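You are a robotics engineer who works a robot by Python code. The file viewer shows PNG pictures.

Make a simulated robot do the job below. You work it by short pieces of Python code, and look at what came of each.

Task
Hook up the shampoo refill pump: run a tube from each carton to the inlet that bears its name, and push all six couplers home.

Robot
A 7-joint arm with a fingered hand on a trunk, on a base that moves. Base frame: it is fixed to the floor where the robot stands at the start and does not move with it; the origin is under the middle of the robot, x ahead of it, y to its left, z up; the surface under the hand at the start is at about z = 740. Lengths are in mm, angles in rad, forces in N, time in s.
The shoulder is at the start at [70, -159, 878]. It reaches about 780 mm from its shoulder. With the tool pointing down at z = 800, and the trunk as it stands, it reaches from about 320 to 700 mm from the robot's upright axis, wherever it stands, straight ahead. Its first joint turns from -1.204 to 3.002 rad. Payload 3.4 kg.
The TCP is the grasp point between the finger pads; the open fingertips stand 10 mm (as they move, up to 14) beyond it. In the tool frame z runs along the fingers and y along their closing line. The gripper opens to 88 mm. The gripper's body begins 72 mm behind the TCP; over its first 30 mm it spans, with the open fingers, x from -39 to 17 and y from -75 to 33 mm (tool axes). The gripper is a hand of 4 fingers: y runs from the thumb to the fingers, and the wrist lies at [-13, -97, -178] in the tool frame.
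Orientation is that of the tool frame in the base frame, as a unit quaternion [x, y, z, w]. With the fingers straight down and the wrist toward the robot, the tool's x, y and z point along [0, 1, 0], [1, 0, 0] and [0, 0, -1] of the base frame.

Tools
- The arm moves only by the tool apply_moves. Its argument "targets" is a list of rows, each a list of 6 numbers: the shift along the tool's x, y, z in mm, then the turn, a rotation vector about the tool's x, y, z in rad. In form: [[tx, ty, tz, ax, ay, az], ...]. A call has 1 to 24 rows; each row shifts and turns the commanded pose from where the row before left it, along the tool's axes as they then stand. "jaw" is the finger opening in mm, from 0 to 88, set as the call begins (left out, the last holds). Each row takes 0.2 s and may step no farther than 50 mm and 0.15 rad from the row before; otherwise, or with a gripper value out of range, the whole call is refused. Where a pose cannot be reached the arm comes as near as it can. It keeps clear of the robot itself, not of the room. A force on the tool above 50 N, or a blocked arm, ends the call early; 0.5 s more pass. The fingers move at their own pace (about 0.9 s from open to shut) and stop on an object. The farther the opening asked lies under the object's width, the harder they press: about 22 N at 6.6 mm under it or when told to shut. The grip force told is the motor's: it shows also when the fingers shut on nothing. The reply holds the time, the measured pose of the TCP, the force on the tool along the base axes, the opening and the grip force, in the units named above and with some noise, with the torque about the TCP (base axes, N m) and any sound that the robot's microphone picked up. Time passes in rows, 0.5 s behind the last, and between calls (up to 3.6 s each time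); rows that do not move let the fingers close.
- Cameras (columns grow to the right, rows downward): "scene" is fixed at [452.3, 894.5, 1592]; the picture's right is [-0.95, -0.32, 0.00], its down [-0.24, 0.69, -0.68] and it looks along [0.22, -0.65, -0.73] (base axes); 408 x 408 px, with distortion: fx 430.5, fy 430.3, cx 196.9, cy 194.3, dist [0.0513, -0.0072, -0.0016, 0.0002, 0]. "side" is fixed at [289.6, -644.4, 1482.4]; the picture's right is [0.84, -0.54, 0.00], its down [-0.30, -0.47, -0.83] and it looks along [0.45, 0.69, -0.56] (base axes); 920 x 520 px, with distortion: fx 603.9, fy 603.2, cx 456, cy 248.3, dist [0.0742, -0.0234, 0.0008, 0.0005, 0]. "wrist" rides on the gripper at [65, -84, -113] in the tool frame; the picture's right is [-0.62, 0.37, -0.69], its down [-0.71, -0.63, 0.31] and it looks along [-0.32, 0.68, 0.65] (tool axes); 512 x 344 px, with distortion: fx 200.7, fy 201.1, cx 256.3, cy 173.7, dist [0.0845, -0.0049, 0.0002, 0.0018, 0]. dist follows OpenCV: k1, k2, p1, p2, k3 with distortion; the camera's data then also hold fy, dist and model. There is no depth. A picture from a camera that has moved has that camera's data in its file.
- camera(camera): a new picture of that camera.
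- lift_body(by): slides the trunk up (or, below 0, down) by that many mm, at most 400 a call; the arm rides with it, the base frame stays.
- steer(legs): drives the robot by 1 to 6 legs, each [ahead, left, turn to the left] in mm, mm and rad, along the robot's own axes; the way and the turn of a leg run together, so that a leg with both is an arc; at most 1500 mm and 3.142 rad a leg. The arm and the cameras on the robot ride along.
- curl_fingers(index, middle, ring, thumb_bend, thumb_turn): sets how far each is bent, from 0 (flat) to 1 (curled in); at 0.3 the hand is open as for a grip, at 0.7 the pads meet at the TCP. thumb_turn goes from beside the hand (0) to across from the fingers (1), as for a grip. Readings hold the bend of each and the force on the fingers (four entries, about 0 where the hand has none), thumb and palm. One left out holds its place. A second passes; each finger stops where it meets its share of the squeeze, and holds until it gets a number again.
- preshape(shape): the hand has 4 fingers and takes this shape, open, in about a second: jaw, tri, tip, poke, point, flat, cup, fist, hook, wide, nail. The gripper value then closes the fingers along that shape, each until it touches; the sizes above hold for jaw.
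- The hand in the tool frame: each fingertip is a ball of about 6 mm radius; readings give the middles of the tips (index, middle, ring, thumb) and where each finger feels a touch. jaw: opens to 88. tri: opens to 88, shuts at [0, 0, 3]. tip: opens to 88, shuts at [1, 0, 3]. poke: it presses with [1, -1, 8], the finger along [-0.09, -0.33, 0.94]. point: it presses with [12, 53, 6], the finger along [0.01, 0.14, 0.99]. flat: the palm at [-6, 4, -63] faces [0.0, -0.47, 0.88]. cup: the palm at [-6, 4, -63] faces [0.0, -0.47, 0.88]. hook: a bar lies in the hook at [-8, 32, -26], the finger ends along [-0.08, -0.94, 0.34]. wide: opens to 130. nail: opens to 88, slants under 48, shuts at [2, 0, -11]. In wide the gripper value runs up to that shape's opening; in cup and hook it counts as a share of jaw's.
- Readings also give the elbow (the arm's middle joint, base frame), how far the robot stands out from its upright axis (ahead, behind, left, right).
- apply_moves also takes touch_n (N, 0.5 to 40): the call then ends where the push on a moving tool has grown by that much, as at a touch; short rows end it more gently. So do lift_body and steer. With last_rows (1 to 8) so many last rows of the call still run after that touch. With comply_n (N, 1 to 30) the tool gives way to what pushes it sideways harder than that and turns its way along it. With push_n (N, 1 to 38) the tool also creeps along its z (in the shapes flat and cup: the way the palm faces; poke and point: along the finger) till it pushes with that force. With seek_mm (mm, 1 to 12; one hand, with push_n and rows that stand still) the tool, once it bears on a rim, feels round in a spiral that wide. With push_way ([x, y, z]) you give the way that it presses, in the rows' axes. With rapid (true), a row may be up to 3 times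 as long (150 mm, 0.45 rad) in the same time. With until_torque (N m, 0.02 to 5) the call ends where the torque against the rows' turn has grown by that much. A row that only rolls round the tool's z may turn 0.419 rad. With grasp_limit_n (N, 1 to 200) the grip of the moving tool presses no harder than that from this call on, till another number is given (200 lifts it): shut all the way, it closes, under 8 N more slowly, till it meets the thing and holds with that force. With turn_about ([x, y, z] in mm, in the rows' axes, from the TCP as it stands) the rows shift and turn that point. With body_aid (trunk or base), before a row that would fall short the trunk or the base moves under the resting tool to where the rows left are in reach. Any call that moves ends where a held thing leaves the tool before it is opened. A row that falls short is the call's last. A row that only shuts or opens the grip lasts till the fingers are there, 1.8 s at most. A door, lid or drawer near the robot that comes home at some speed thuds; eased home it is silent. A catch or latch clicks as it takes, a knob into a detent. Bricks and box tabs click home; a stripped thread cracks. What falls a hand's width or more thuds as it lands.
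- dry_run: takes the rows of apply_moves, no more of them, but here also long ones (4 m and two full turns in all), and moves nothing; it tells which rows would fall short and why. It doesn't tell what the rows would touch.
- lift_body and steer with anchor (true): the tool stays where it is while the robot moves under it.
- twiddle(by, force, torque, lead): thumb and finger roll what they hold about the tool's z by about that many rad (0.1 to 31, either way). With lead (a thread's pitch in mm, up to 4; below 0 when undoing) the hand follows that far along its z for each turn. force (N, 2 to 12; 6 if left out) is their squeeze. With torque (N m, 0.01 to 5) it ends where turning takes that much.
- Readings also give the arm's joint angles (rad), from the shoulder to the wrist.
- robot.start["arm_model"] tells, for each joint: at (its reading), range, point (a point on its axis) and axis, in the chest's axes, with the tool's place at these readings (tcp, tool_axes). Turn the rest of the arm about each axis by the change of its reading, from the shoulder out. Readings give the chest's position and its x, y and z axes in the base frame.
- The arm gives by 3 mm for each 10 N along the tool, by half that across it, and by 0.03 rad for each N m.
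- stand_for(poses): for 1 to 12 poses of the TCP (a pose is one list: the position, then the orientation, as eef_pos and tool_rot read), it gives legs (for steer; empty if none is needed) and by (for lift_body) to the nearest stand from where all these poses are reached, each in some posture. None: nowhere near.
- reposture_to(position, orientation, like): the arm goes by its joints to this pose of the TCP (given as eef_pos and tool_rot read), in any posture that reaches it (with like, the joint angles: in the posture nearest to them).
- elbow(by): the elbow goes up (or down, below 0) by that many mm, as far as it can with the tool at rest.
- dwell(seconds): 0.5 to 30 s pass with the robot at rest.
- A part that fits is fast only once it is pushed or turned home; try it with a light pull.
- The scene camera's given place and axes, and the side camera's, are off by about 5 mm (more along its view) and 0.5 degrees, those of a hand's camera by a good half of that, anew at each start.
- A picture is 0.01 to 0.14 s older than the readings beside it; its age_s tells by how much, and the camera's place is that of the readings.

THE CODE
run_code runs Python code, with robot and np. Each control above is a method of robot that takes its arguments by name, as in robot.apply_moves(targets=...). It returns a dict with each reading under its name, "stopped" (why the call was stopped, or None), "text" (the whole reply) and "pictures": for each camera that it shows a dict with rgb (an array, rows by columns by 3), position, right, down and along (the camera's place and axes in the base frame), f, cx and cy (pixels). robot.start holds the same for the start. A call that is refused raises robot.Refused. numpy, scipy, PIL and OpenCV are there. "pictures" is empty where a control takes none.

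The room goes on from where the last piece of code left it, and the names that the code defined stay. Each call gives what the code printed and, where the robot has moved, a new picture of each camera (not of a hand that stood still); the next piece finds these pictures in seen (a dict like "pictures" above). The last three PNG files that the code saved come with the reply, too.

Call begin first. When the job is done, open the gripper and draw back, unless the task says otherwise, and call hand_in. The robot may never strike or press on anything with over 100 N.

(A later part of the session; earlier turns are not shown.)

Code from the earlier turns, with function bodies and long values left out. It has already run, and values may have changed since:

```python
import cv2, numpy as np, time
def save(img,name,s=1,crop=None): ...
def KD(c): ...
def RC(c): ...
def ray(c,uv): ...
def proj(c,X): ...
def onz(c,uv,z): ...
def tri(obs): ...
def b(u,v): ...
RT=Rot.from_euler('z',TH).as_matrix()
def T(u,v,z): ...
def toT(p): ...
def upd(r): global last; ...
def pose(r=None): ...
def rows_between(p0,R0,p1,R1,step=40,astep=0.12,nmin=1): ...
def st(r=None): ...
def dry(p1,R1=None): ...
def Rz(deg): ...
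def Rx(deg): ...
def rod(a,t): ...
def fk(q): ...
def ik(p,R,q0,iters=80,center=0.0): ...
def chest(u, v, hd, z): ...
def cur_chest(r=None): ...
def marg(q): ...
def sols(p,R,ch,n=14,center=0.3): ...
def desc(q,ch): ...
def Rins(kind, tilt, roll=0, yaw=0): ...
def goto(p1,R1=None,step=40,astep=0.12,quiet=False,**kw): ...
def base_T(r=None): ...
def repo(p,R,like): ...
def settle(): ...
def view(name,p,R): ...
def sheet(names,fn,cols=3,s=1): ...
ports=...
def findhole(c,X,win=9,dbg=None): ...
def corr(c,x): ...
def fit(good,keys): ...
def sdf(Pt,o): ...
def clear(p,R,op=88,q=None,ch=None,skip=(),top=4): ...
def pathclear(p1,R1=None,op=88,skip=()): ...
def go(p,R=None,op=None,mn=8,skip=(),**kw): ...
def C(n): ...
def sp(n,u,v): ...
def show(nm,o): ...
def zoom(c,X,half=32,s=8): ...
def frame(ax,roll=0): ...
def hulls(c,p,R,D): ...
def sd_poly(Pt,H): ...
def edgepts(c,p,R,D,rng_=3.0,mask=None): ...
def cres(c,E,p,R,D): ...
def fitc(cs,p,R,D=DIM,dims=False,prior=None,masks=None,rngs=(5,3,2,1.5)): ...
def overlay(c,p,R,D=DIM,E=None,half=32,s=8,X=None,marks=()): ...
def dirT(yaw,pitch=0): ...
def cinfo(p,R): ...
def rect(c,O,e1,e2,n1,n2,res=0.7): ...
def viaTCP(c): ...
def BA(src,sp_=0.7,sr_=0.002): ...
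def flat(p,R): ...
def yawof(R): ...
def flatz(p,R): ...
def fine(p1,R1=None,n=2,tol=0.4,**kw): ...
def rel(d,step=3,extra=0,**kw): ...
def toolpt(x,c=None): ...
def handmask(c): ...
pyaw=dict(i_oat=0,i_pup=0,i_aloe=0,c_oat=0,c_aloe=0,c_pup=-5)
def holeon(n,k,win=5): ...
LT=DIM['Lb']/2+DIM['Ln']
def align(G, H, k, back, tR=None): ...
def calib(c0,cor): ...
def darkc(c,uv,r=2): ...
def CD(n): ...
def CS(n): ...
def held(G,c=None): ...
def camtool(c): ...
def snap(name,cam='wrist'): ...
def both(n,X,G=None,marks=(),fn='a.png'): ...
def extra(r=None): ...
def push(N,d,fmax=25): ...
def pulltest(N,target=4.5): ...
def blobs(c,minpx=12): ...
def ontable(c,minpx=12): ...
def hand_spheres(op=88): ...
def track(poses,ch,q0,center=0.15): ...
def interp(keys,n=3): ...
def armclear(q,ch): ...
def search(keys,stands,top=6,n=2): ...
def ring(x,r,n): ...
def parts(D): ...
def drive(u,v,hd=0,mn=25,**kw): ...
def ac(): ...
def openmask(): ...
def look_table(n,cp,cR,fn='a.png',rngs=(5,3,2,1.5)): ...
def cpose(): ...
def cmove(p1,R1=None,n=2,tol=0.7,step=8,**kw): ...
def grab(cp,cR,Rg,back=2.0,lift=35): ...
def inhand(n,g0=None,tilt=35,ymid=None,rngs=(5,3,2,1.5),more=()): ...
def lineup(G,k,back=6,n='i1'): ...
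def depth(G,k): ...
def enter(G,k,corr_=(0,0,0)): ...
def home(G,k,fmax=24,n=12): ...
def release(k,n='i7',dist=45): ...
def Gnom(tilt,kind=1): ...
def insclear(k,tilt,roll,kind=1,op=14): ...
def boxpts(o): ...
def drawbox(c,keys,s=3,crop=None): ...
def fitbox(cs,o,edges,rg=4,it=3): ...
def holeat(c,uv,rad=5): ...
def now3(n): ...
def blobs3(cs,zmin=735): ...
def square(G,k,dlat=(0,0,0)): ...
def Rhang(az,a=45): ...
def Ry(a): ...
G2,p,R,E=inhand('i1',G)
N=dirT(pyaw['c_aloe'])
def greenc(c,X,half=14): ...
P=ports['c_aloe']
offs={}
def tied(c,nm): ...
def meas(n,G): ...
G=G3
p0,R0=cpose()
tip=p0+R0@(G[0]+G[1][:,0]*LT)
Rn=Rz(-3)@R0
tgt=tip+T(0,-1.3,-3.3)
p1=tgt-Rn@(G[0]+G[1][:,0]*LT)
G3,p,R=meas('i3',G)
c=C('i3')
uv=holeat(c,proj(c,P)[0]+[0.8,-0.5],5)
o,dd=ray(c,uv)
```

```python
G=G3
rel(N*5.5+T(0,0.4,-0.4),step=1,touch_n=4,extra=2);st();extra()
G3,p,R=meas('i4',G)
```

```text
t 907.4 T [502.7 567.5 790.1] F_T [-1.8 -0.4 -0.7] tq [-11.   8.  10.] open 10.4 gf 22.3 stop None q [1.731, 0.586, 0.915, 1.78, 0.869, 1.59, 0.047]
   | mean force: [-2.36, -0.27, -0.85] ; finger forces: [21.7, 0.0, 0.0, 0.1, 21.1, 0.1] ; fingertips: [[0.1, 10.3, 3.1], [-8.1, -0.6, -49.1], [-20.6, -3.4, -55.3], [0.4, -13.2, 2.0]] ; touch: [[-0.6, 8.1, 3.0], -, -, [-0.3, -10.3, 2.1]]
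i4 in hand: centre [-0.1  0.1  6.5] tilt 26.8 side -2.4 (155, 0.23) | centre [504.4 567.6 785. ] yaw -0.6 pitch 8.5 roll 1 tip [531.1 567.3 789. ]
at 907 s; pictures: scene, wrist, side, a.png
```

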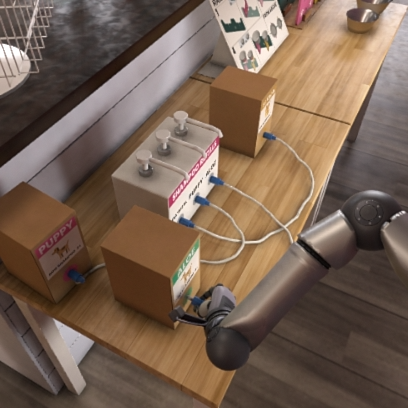

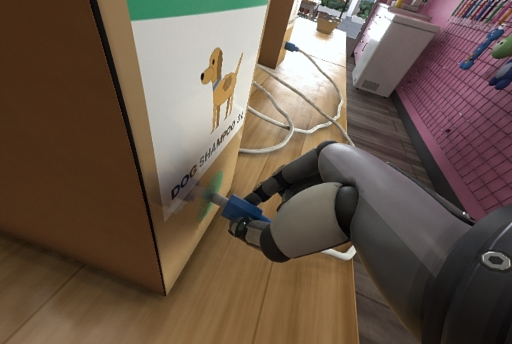

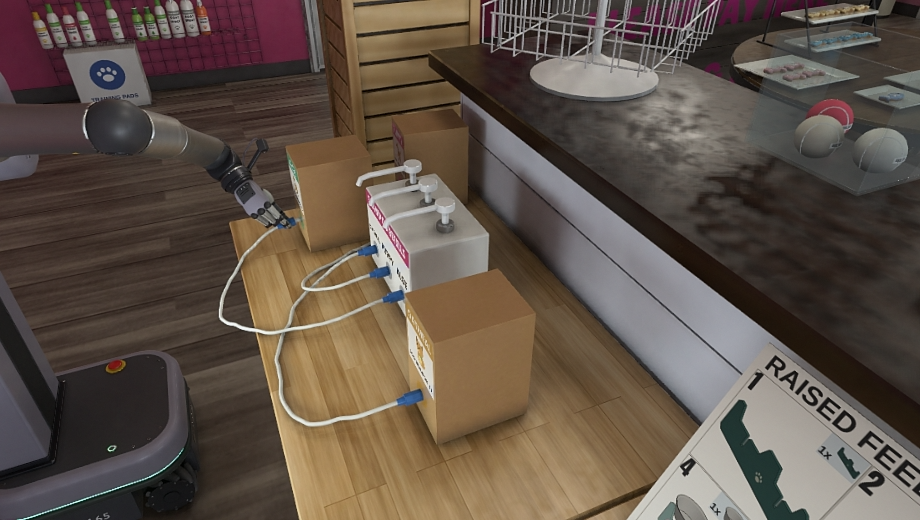

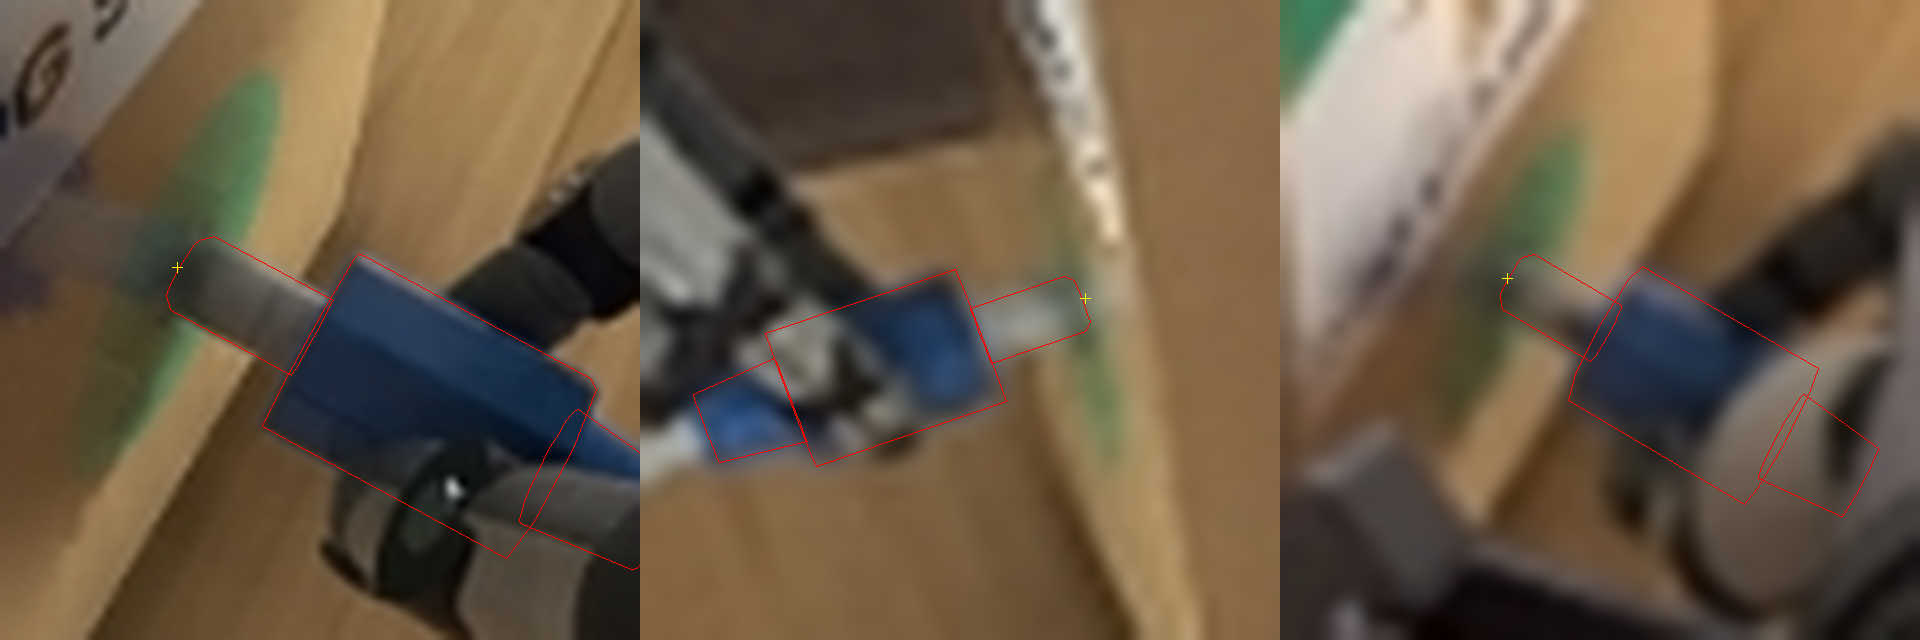

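```python
rel(N*2.5+T(0,0,4.3),step=0.8,touch_n=6,extra=3);st();extra()
G3,p,R=meas('i5',G3)
```

```text
t 909.6 T [502.1 568.1 795.1] F_T [-7.7 -1.6 -1.4] tq [-39.  54.   0.] open 9.6 gf 21.9 stop None q [1.74, 0.586, 0.916, 1.778, 0.88, 1.592, 0.035]
   | mean force: [-7.48, -0.38, -1.23] ; finger forces: [21.6, 0.0, 0.0, 0.0, 20.4, 0.1] ; fingertips: [[0.1, 10.3, 3.1], [-8.1, -0.6, -49.1], [-20.6, -3.4, -55.3], [-1.0, -13.2, 2.0]] ; touch: [[0.3, 8.3, 2.9], -, -, [-0.2, -10.0, 1.5]]
i5 in hand: centre [-1.8  0.9  7.7] tilt 34.2 side -3.3 (140, 0.28) | centre [504.8 566.9 788.6] yaw -0.1 pitch 0.9 roll -2 tip [531.8 566.8 789.1]
at 910 s; pictures: scene, wrist, side, a.png
```

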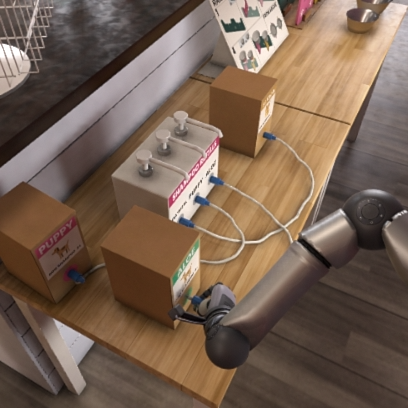

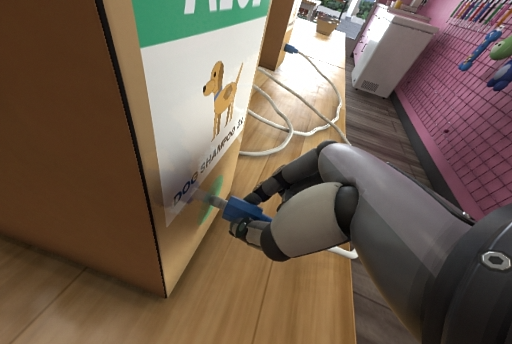

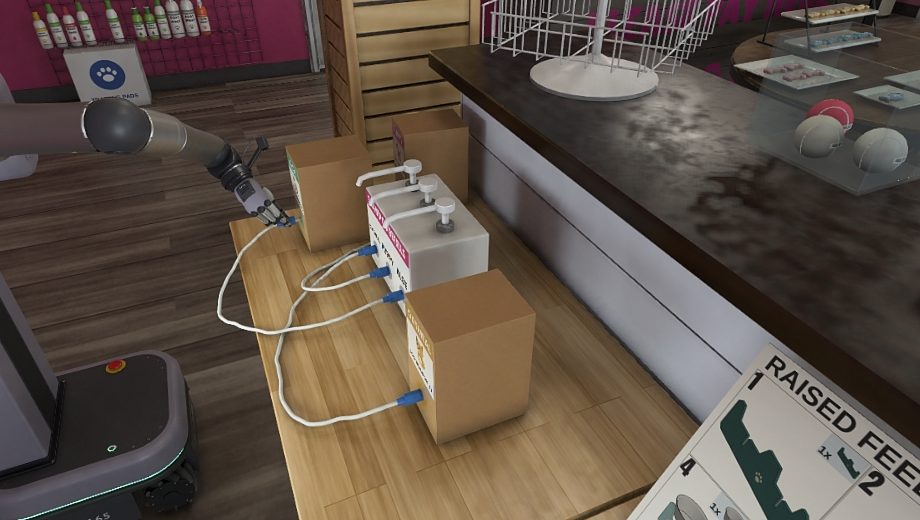

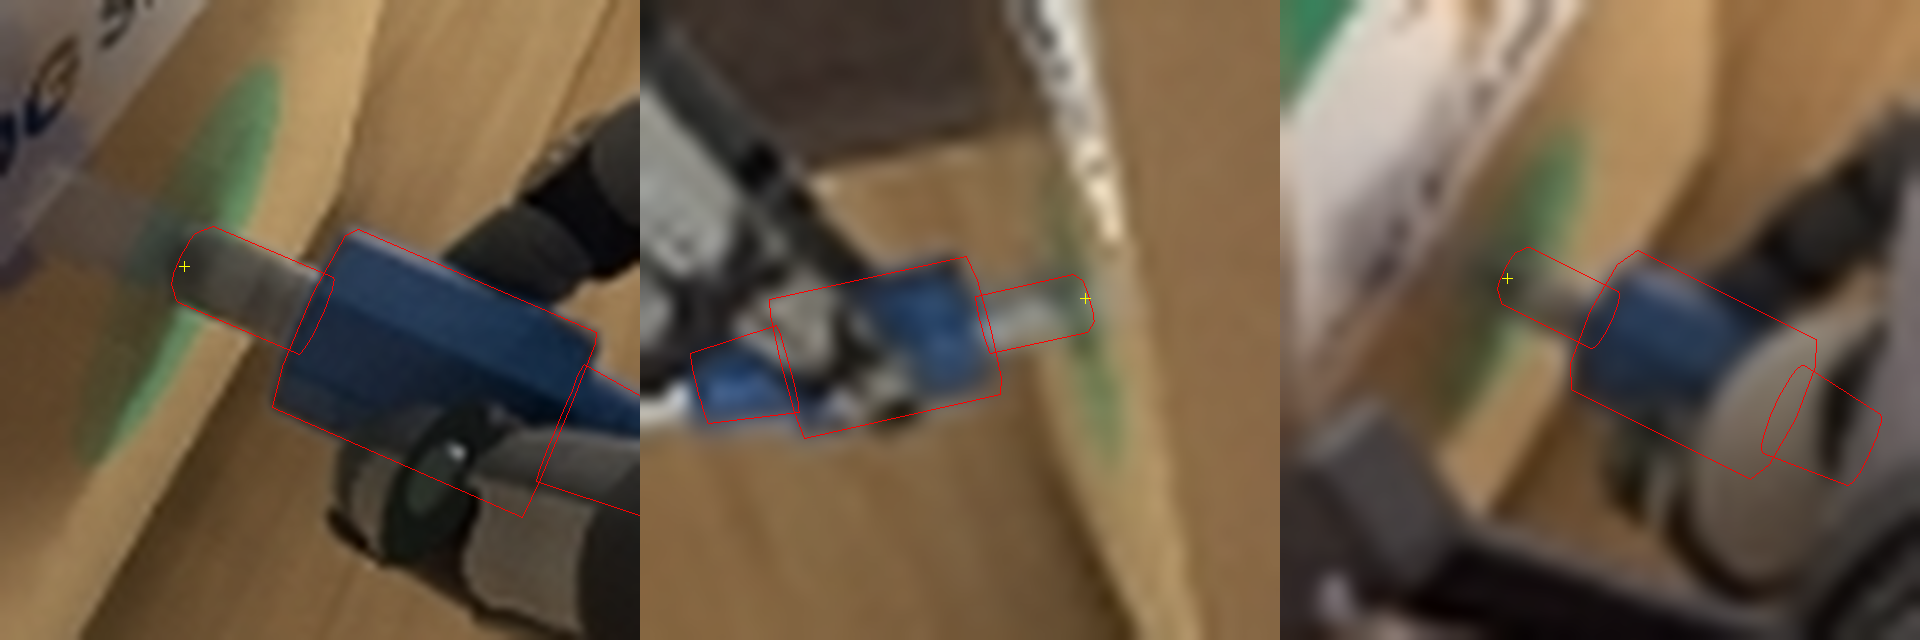

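```python
rel(-N*1.8,step=1,extra=2);st();extra()
def greenc(c,X,half=14):
    uv=proj(c,X)[0];x0,y0=int(round(uv[0]))-half,int(round(uv[1]))-half
    im=c['rgb'][y0:y0+2*half+1,x0:x0+2*half+1].astype(float)
    g=(im[...,1]-im[...,0])/(im.sum(2)+1);br=im.sum(2)
    bg=np.percentile(g,30);wt=np.clip((g-bg)/(g.max()-bg)-0.3,0,0.3)
    i=np.unravel_index(g.argmax(),g.shape);wt=wt*(im[...,0]<im[i][0]*1.0+35)
    n,lab=cv2.connectedComponents((wt>0).astype(np.uint8),connectivity=4);wt=wt*(lab==lab[i])
    yy,xx=np.mgrid[:2*half+1,:2*half+1]
    return np.array([x0+(wt*xx).sum()/wt.sum(),y0+(wt*yy).sum()/wt.sum()])
ims=[]
for nm,c in (('side',CD('n0s')),('scene',CS('n0c'))):
    uv=greenc(c,P,12);offs[nm]=uv-proj(c,P)[0];print(nm,uv,offs[nm])
    im,(x0,y0,s_)=zoom(c,P,16,16);im=im.copy()
    for q,col in ((uv,(255,0,0)),(proj(c,P)[0],(255,255,0))):
        cv2.drawMarker(im,(int((q[0]-x0+0.5)*s_),int((q[1]-y0+0.5)*s_)),col,cv2.MARKER_CROSS,12,1)
    ims.append(im)
save(np.hstack(ims),'b.png')
G3,p,R=meas('i5',G3)
G4,p,R,E=inhand('i5',G3)
```

```text
t 910.5 T [502.1 568.7 795.7] F_T [-4.5 -0.5 -1.6] tq [-2. 10.  0.] open 9.7 gf 22.0 stop None q [1.742, 0.59, 0.915, 1.785, 0.876, 1.592, 0.038]
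   | mean force: [-5.18, 0.29, -1.27] ; finger forces: [20.9, 0.0, 0.0, 0.0, 20.9, 0.0] ; fingertips: [[0.1, 10.3, 3.1], [-8.1, -0.6, -49.1], [-20.6, -3.4, -55.3], [-0.7, -13.4, 1.8]] ; touch: [[0.2, 8.7, 3.7], -, -, [-0.7, -10.1, 2.2]]
side [301.2 219.5] [ 0.1 -0.4]
scene [187.  296.5] [ 0.6 -0.4]
i5 in hand: centre [ 0.1 -1.   5.2] tilt 33.8 side -3.0 (139, 0.21) | centre [504.9 568.7 790. ] yaw -0.3 pitch 1.4 roll 2 tip [531.9 568.5 790.7]
i5 in hand: centre [-0.  -1.1  5. ] tilt 36.7 side -1.1 (74, 0.15) | centre [504.7 568.8 790.1] yaw -2.4 pitch -1.4 roll 2 tip [531.7 567.6 789.4]
at 911 s; pictures: scene, wrist, side, b.png, a.png
```

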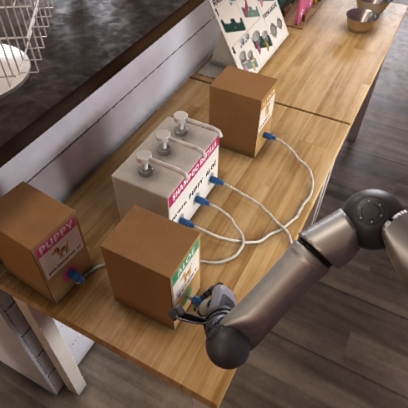

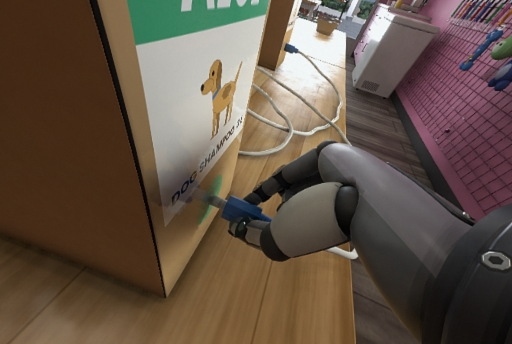

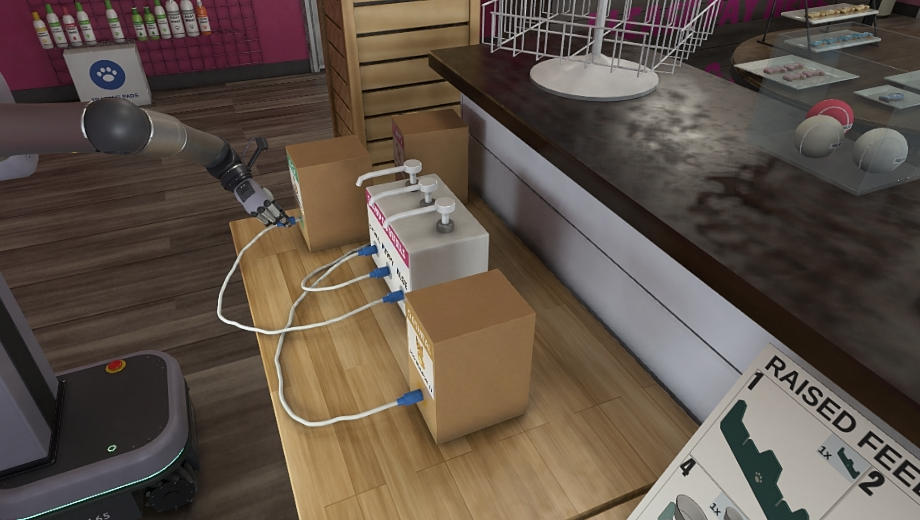

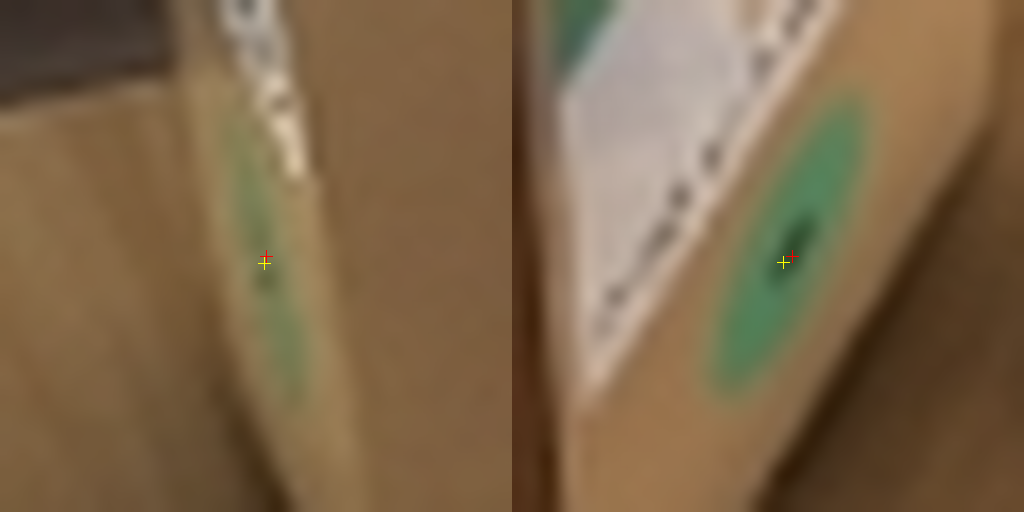

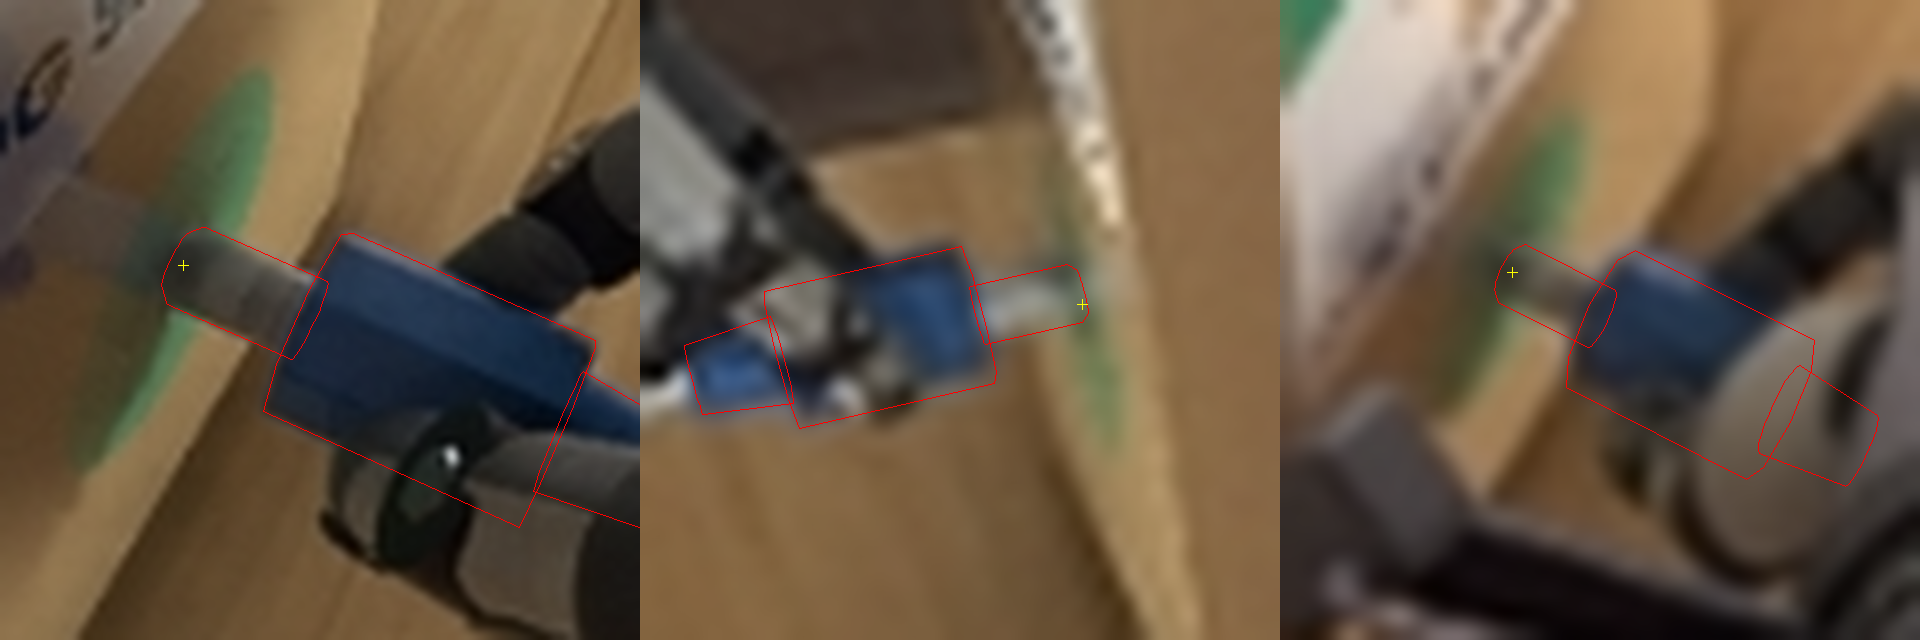

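```python
G=G3
R0=pose()[1]
def row(d): return [float(x) for x in R0.T@d]+[0,0,0]
rows=[row(-N*3.8),row(T(0,-0.9,-2.1)),row(N*1.5),row(N*1.5),row(N*1.5),row(N*1.0),[0]*6,[0]*6]
upd(robot.apply_moves(targets=rows));st();extra()
G3,p,R=meas('i6',G3)
```

```text
t 912.2 T [501.9 567.4 792.6] F_T [-7.6 -0.9 -0.7] tq [41. -3. 10.] open 10.0 gf 21.9 stop None q [1.738, 0.588, 0.911, 1.78, 0.874, 1.587, 0.04]
   | mean force: [-7.62, 0.56, -0.79] ; finger forces: [20.6, 0.1, 0.0, 0.0, 20.2, 0.0] ; fingertips: [[0.1, 10.3, 3.1], [-8.1, -0.6, -49.1], [-20.6, -3.4, -55.3], [1.4, -13.1, 2.0]] ; touch: [[0.3, 8.4, 3.3], -, -, [1.5, -9.5, 2.0]]
i6 in hand: centre [ 1.  -1.   4.6] tilt 21.8 side -0.1 (155, 0.21) | centre [505.7 567.6 789.8] yaw -2.6 pitch 13.5 roll 5 tip [531.9 566.5 796.1]
at 912 s; pictures: scene, wrist, side, a.png
```

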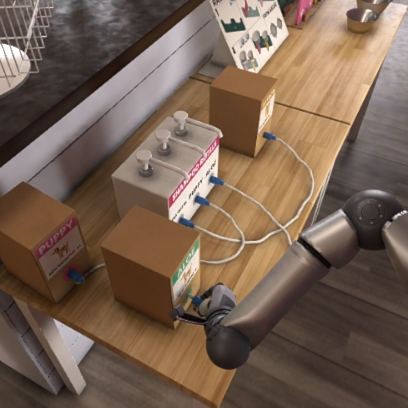

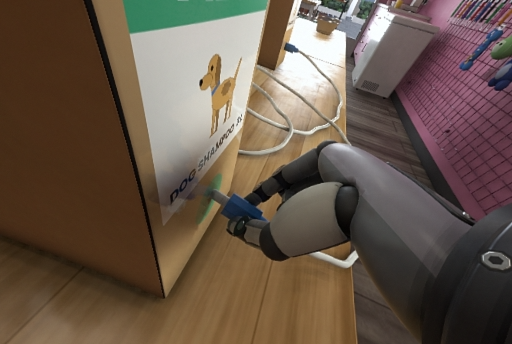

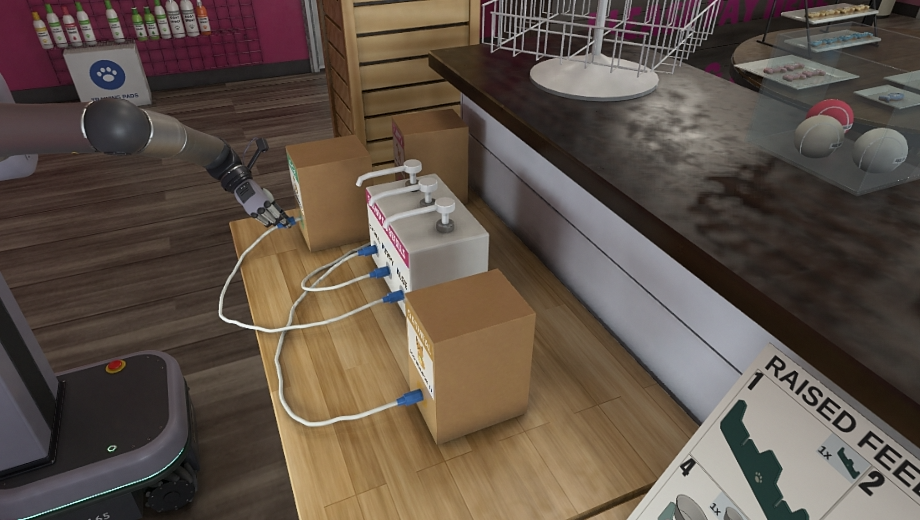

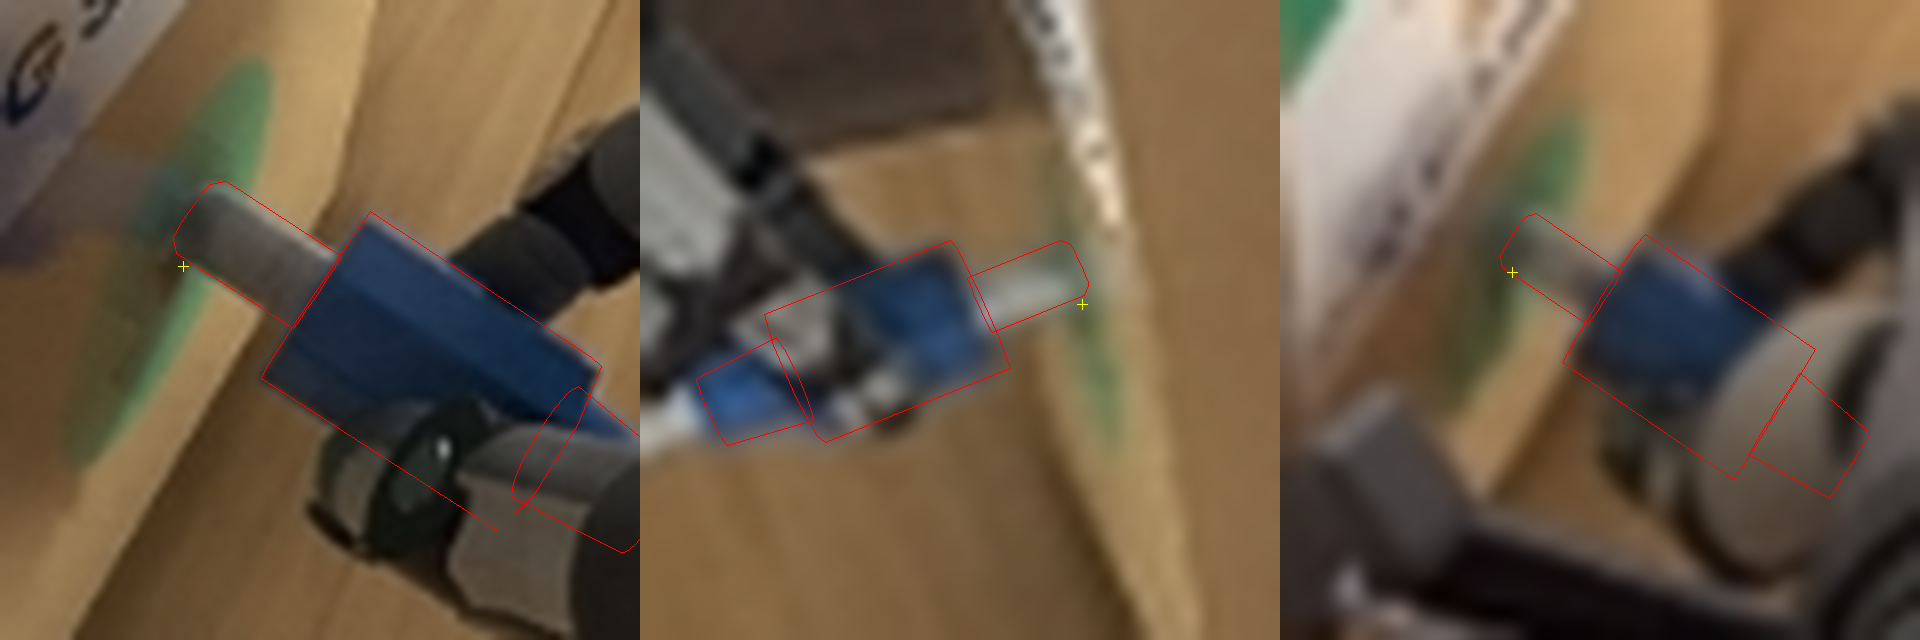

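```python
rel(-N*7,step=2,extra=4);st()
G3,p,R=meas('i6',G3)
for it in range(3):
    tip=p+R[:,0]*LT;e=P-N*2.5-tip;print('err',toT(e))
    if np.linalg.norm(toT(e)[1:])<0.6: break
    rel(e,step=2,extra=3);G3,p,R=meas('i6',G3)
tip=p+R[:,0]*LT;print('err',toT(P-tip));st()
```

```text
t 913.9 T [499.2 567.1 792.8] F_T [-0.8 -0.3  0.2] tq [ 33. -15.  20.] open 10.0 gf 21.8 stop None q [1.744, 0.595, 0.909, 1.801, 0.871, 1.595, 0.052]
i6 in hand: centre [ 1.8 -1.1  4.9] tilt 24.7 side 0.7 (162, 0.28) | centre [504.3 567.8 789.8] yaw -3.6 pitch 10.8 roll 6 tip [530.8 566.2 794.9]
err [-1.7  1.5 -5.7]
i6 in hand: centre [ 1.3 -1.8  4.3] tilt 25.3 side -4.0 (174, 0.21) | centre [499.7 569.4 783.3] yaw 1.1 pitch 9.7 roll 4 tip [526.3 569.9 787.9]
err [ 2.8 -2.2  1.3]
i6 in hand: centre [ 0.3 -0.8  5.8] tilt 25.3 side -5.7 (173, 0.22) | centre [502.1 567.4 784.5] yaw 2.9 pitch 9.7 roll 2 tip [528.7 568.7 789. ]
err [ 0.4 -1.   0.2]
i6 in hand: centre [ 1.3 -1.3  5. ] tilt 24.1 side -3.9 (158, 0.24) | centre [504.4 566.2 785. ] yaw 1.1 pitch 11.2 roll 3 tip [530.8 566.8 790.3]
err [ 0.8  0.9 -1.1]
t 917.5 T [500.2 566.5 788.6] F_T [0.4 0.9 0.3] tq [ 13. -18. -20.] open 9.9 gf 22.0 stop None q [1.733, 0.592, 0.902, 1.787, 0.864, 1.583, 0.054]
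at 918 s; pictures: scene, wrist, side, a.png
```

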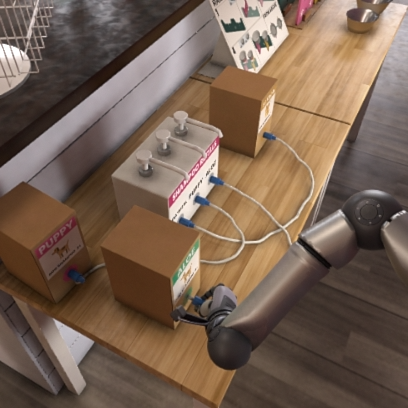

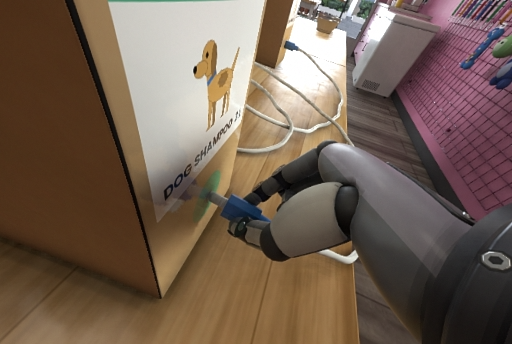

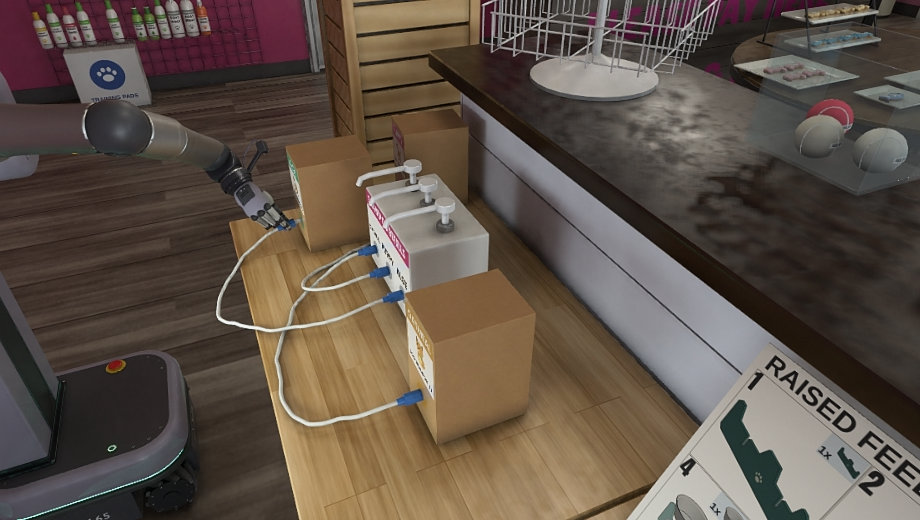

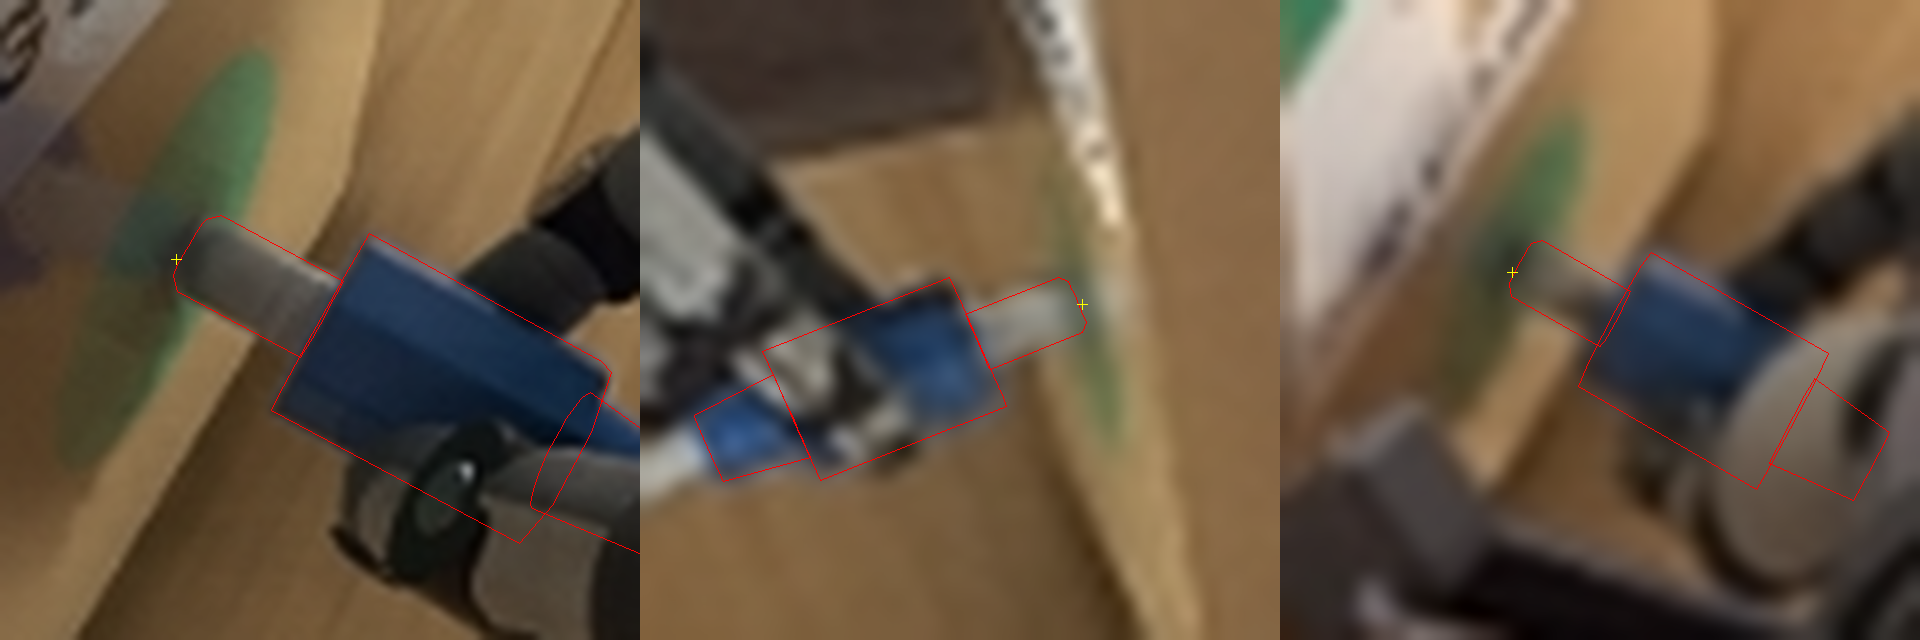

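```python
rel(T(0,0.5,-1.1),step=2,extra=1)
rel(N*3.5,step=1,touch_n=4,extra=2);st();extra()
G3,p,R=meas('i6',G3)
rel(N*1.5+T(0,0,2.5),step=0.8,touch_n=5,extra=2);st();extra()
G3,p,R=meas('i6',G3)
```

```text
t 919.5 T [505.2 565.8 788.5] F_T [-2.   2.  -0.7] tq [-23.  17.  20.] open 10.0 gf 21.6 stop None q [1.73, 0.585, 0.904, 1.772, 0.867, 1.576, 0.047]
   | mean force: [-1.52, 0.62, -0.41] ; finger forces: [20.7, 0.1, 0.0, 0.0, 21.4, 0.0] ; fingertips: [[1.7, 10.0, 3.0], [-8.1, -0.6, -49.1], [-20.6, -3.4, -55.3], [1.2, -13.0, 2.1]] ; touch: [[0.7, 8.3, 3.2], -, -, [1.0, -9.7, 1.8]]
i6 in hand: centre [ 1.  -1.2  5.2] tilt 26.9 side -1.9 (140, 0.25) | centre [508.  566.7 784. ] yaw -1.0 pitch 8.4 roll 4 tip [534.7 566.2 787.9]
t 920.9 T [503.6 566.3 789.8] F_T [-2.8 -1.3 -1.6] tq [ -3.  20. -10.] open 10.0 gf 22.0 stop None q [1.733, 0.581, 0.908, 1.765, 0.873, 1.578, 0.042]
   | mean force: [-3.46, -0.18, -1.15] ; finger forces: [21.4, 0.0, 0.0, 0.0, 20.7, 0.1] ; fingertips: [[1.7, 10.0, 3.0], [-8.1, -0.6, -49.1], [-20.6, -3.4, -55.3], [1.2, -13.0, 2.1]] ; touch: [[0.7, 8.0, 3.1], -, -, [1.6, -10.3, 2.0]]
i6 in hand: centre [ 0.8 -1.1  5.3] tilt 31.2 side -1.1 (127, 0.18) | centre [508.  566.6 785.8] yaw -2.2 pitch 4.2 roll 4 tip [535.  565.6 787.7]
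at 921 s; pictures: scene, wrist, side, a.png
```

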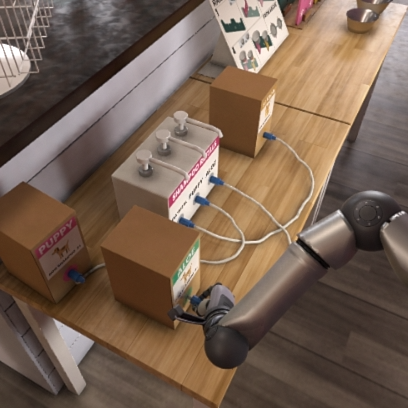

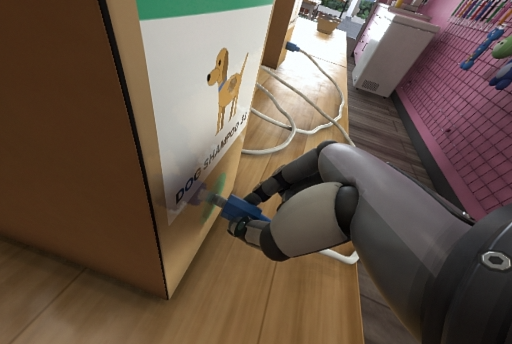

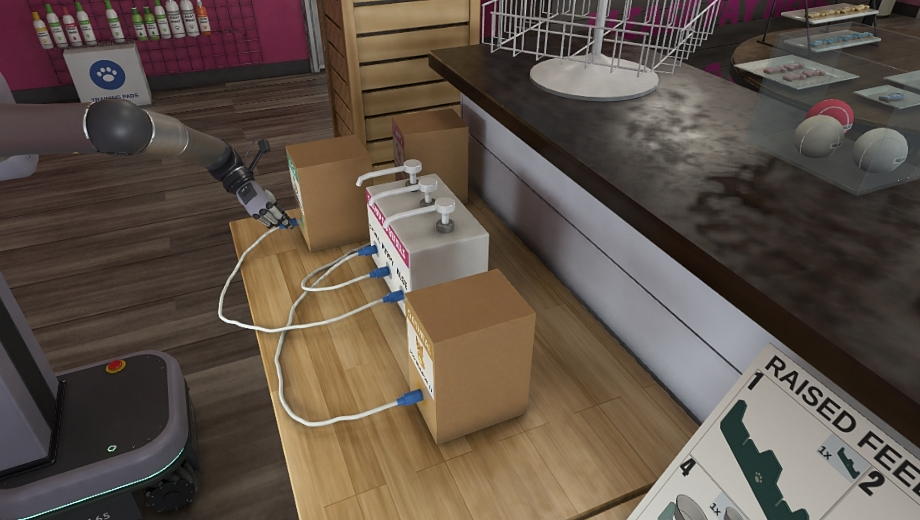

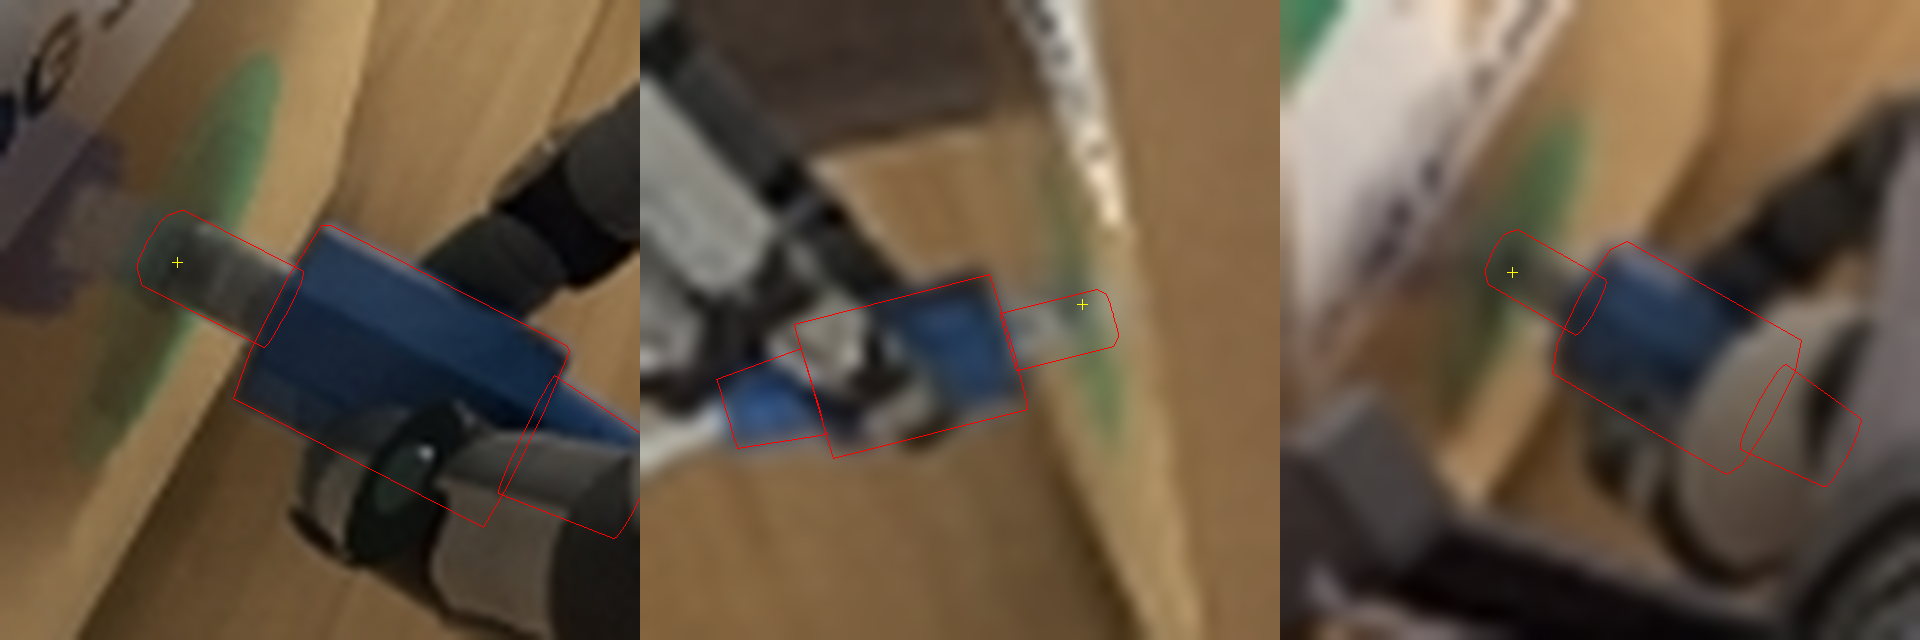

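```python
f,snd=push((N*1.5+T(0,0.5,2.0))/2,2,10)
G3,p,R=meas('i6',G3);G=G3
for i in range(5):
    F=RT@f;lat=(F-N*(F@N))*0.1
    f,snd=push((N*2+lat)/2,2,12);print('   depth',*depth(G,'c_aloe'))
    if -f[0]>8.5 or snd: break
G3,p,R=meas('i6',G3);ac()
```

```text
T [505.3 566.7 790.7] F [-3.2 -0.8 -1.9] tq [-20.  58.  20.] op 10.0 ff 21.4 20.8 tip [1.7, 10.0, 3.0] [-0.2, -13.5, 1.9] [] 
i6 in hand: centre [ 0.6 -1.2  5.2] tilt 32.2 side -2.6 (121, 0.23) | centre [508.4 567.5 786.7] yaw -0.8 pitch 3.1 roll 3 tip [535.3 567.2 788.2]
T [506.6 567.1 791.2] F [-5.  -0.6 -1.9] tq [ 7. 21.  0.] op 9.9 ff 21.5 21.1 tip [1.7, 10.0, 3.0] [-0.2, -13.5, 1.9] [] 
   depth 5.694289384818354 [ 0.  -0.6  0.3]
T [509.2 566.  790.9] F [-5.  -0.2 -1.4] tq [ 8. 72. 40.] op 10.0 ff 21.5 21.2 tip [1.7, 10.0, 3.0] [-0.2, -13.5, 1.9] [] 
   depth 6.915077614178175 [ 0.  -1.5 -1. ]
T [510.  566.6 792.2] F [-7.2 -0.6 -1. ] tq [-5. 30.  0.] op 9.9 ff 22.0 21.2 tip [0.4, 10.0, 2.9] [-1.2, -13.0, 2.4] [] 
   depth 10.056400522739262 [ 0.  -0.8  0.2]
T [510.  565.6 791.3] F [-9.5 -0.6 -0.4] tq [40. 67. 10.] op 9.9 ff 21.3 21.5 tip [0.4, 10.0, 2.9] [-1.2, -13.0, 2.4] [] 
   depth 8.825704321662016 [ 0.  -1.1 -1.2]
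i6 in hand: centre [-0.9 -1.1  4.3] tilt 33.8 side -3.1 (122, 0.21) | centre [511.8 566.9 786.5] yaw -0.3 pitch 1.3 roll 3 tip [538.7 566.8 787.1]
   clear [(13, 'aloe', 'thumb'), (42, 'table', 'thumb'), (171, 'pump', 'fing'), (201, 'spout', 'fing')] elbow [ 268.4  473.3 1084.7]
at 927 s; pictures: scene, wrist, side, a.png
```

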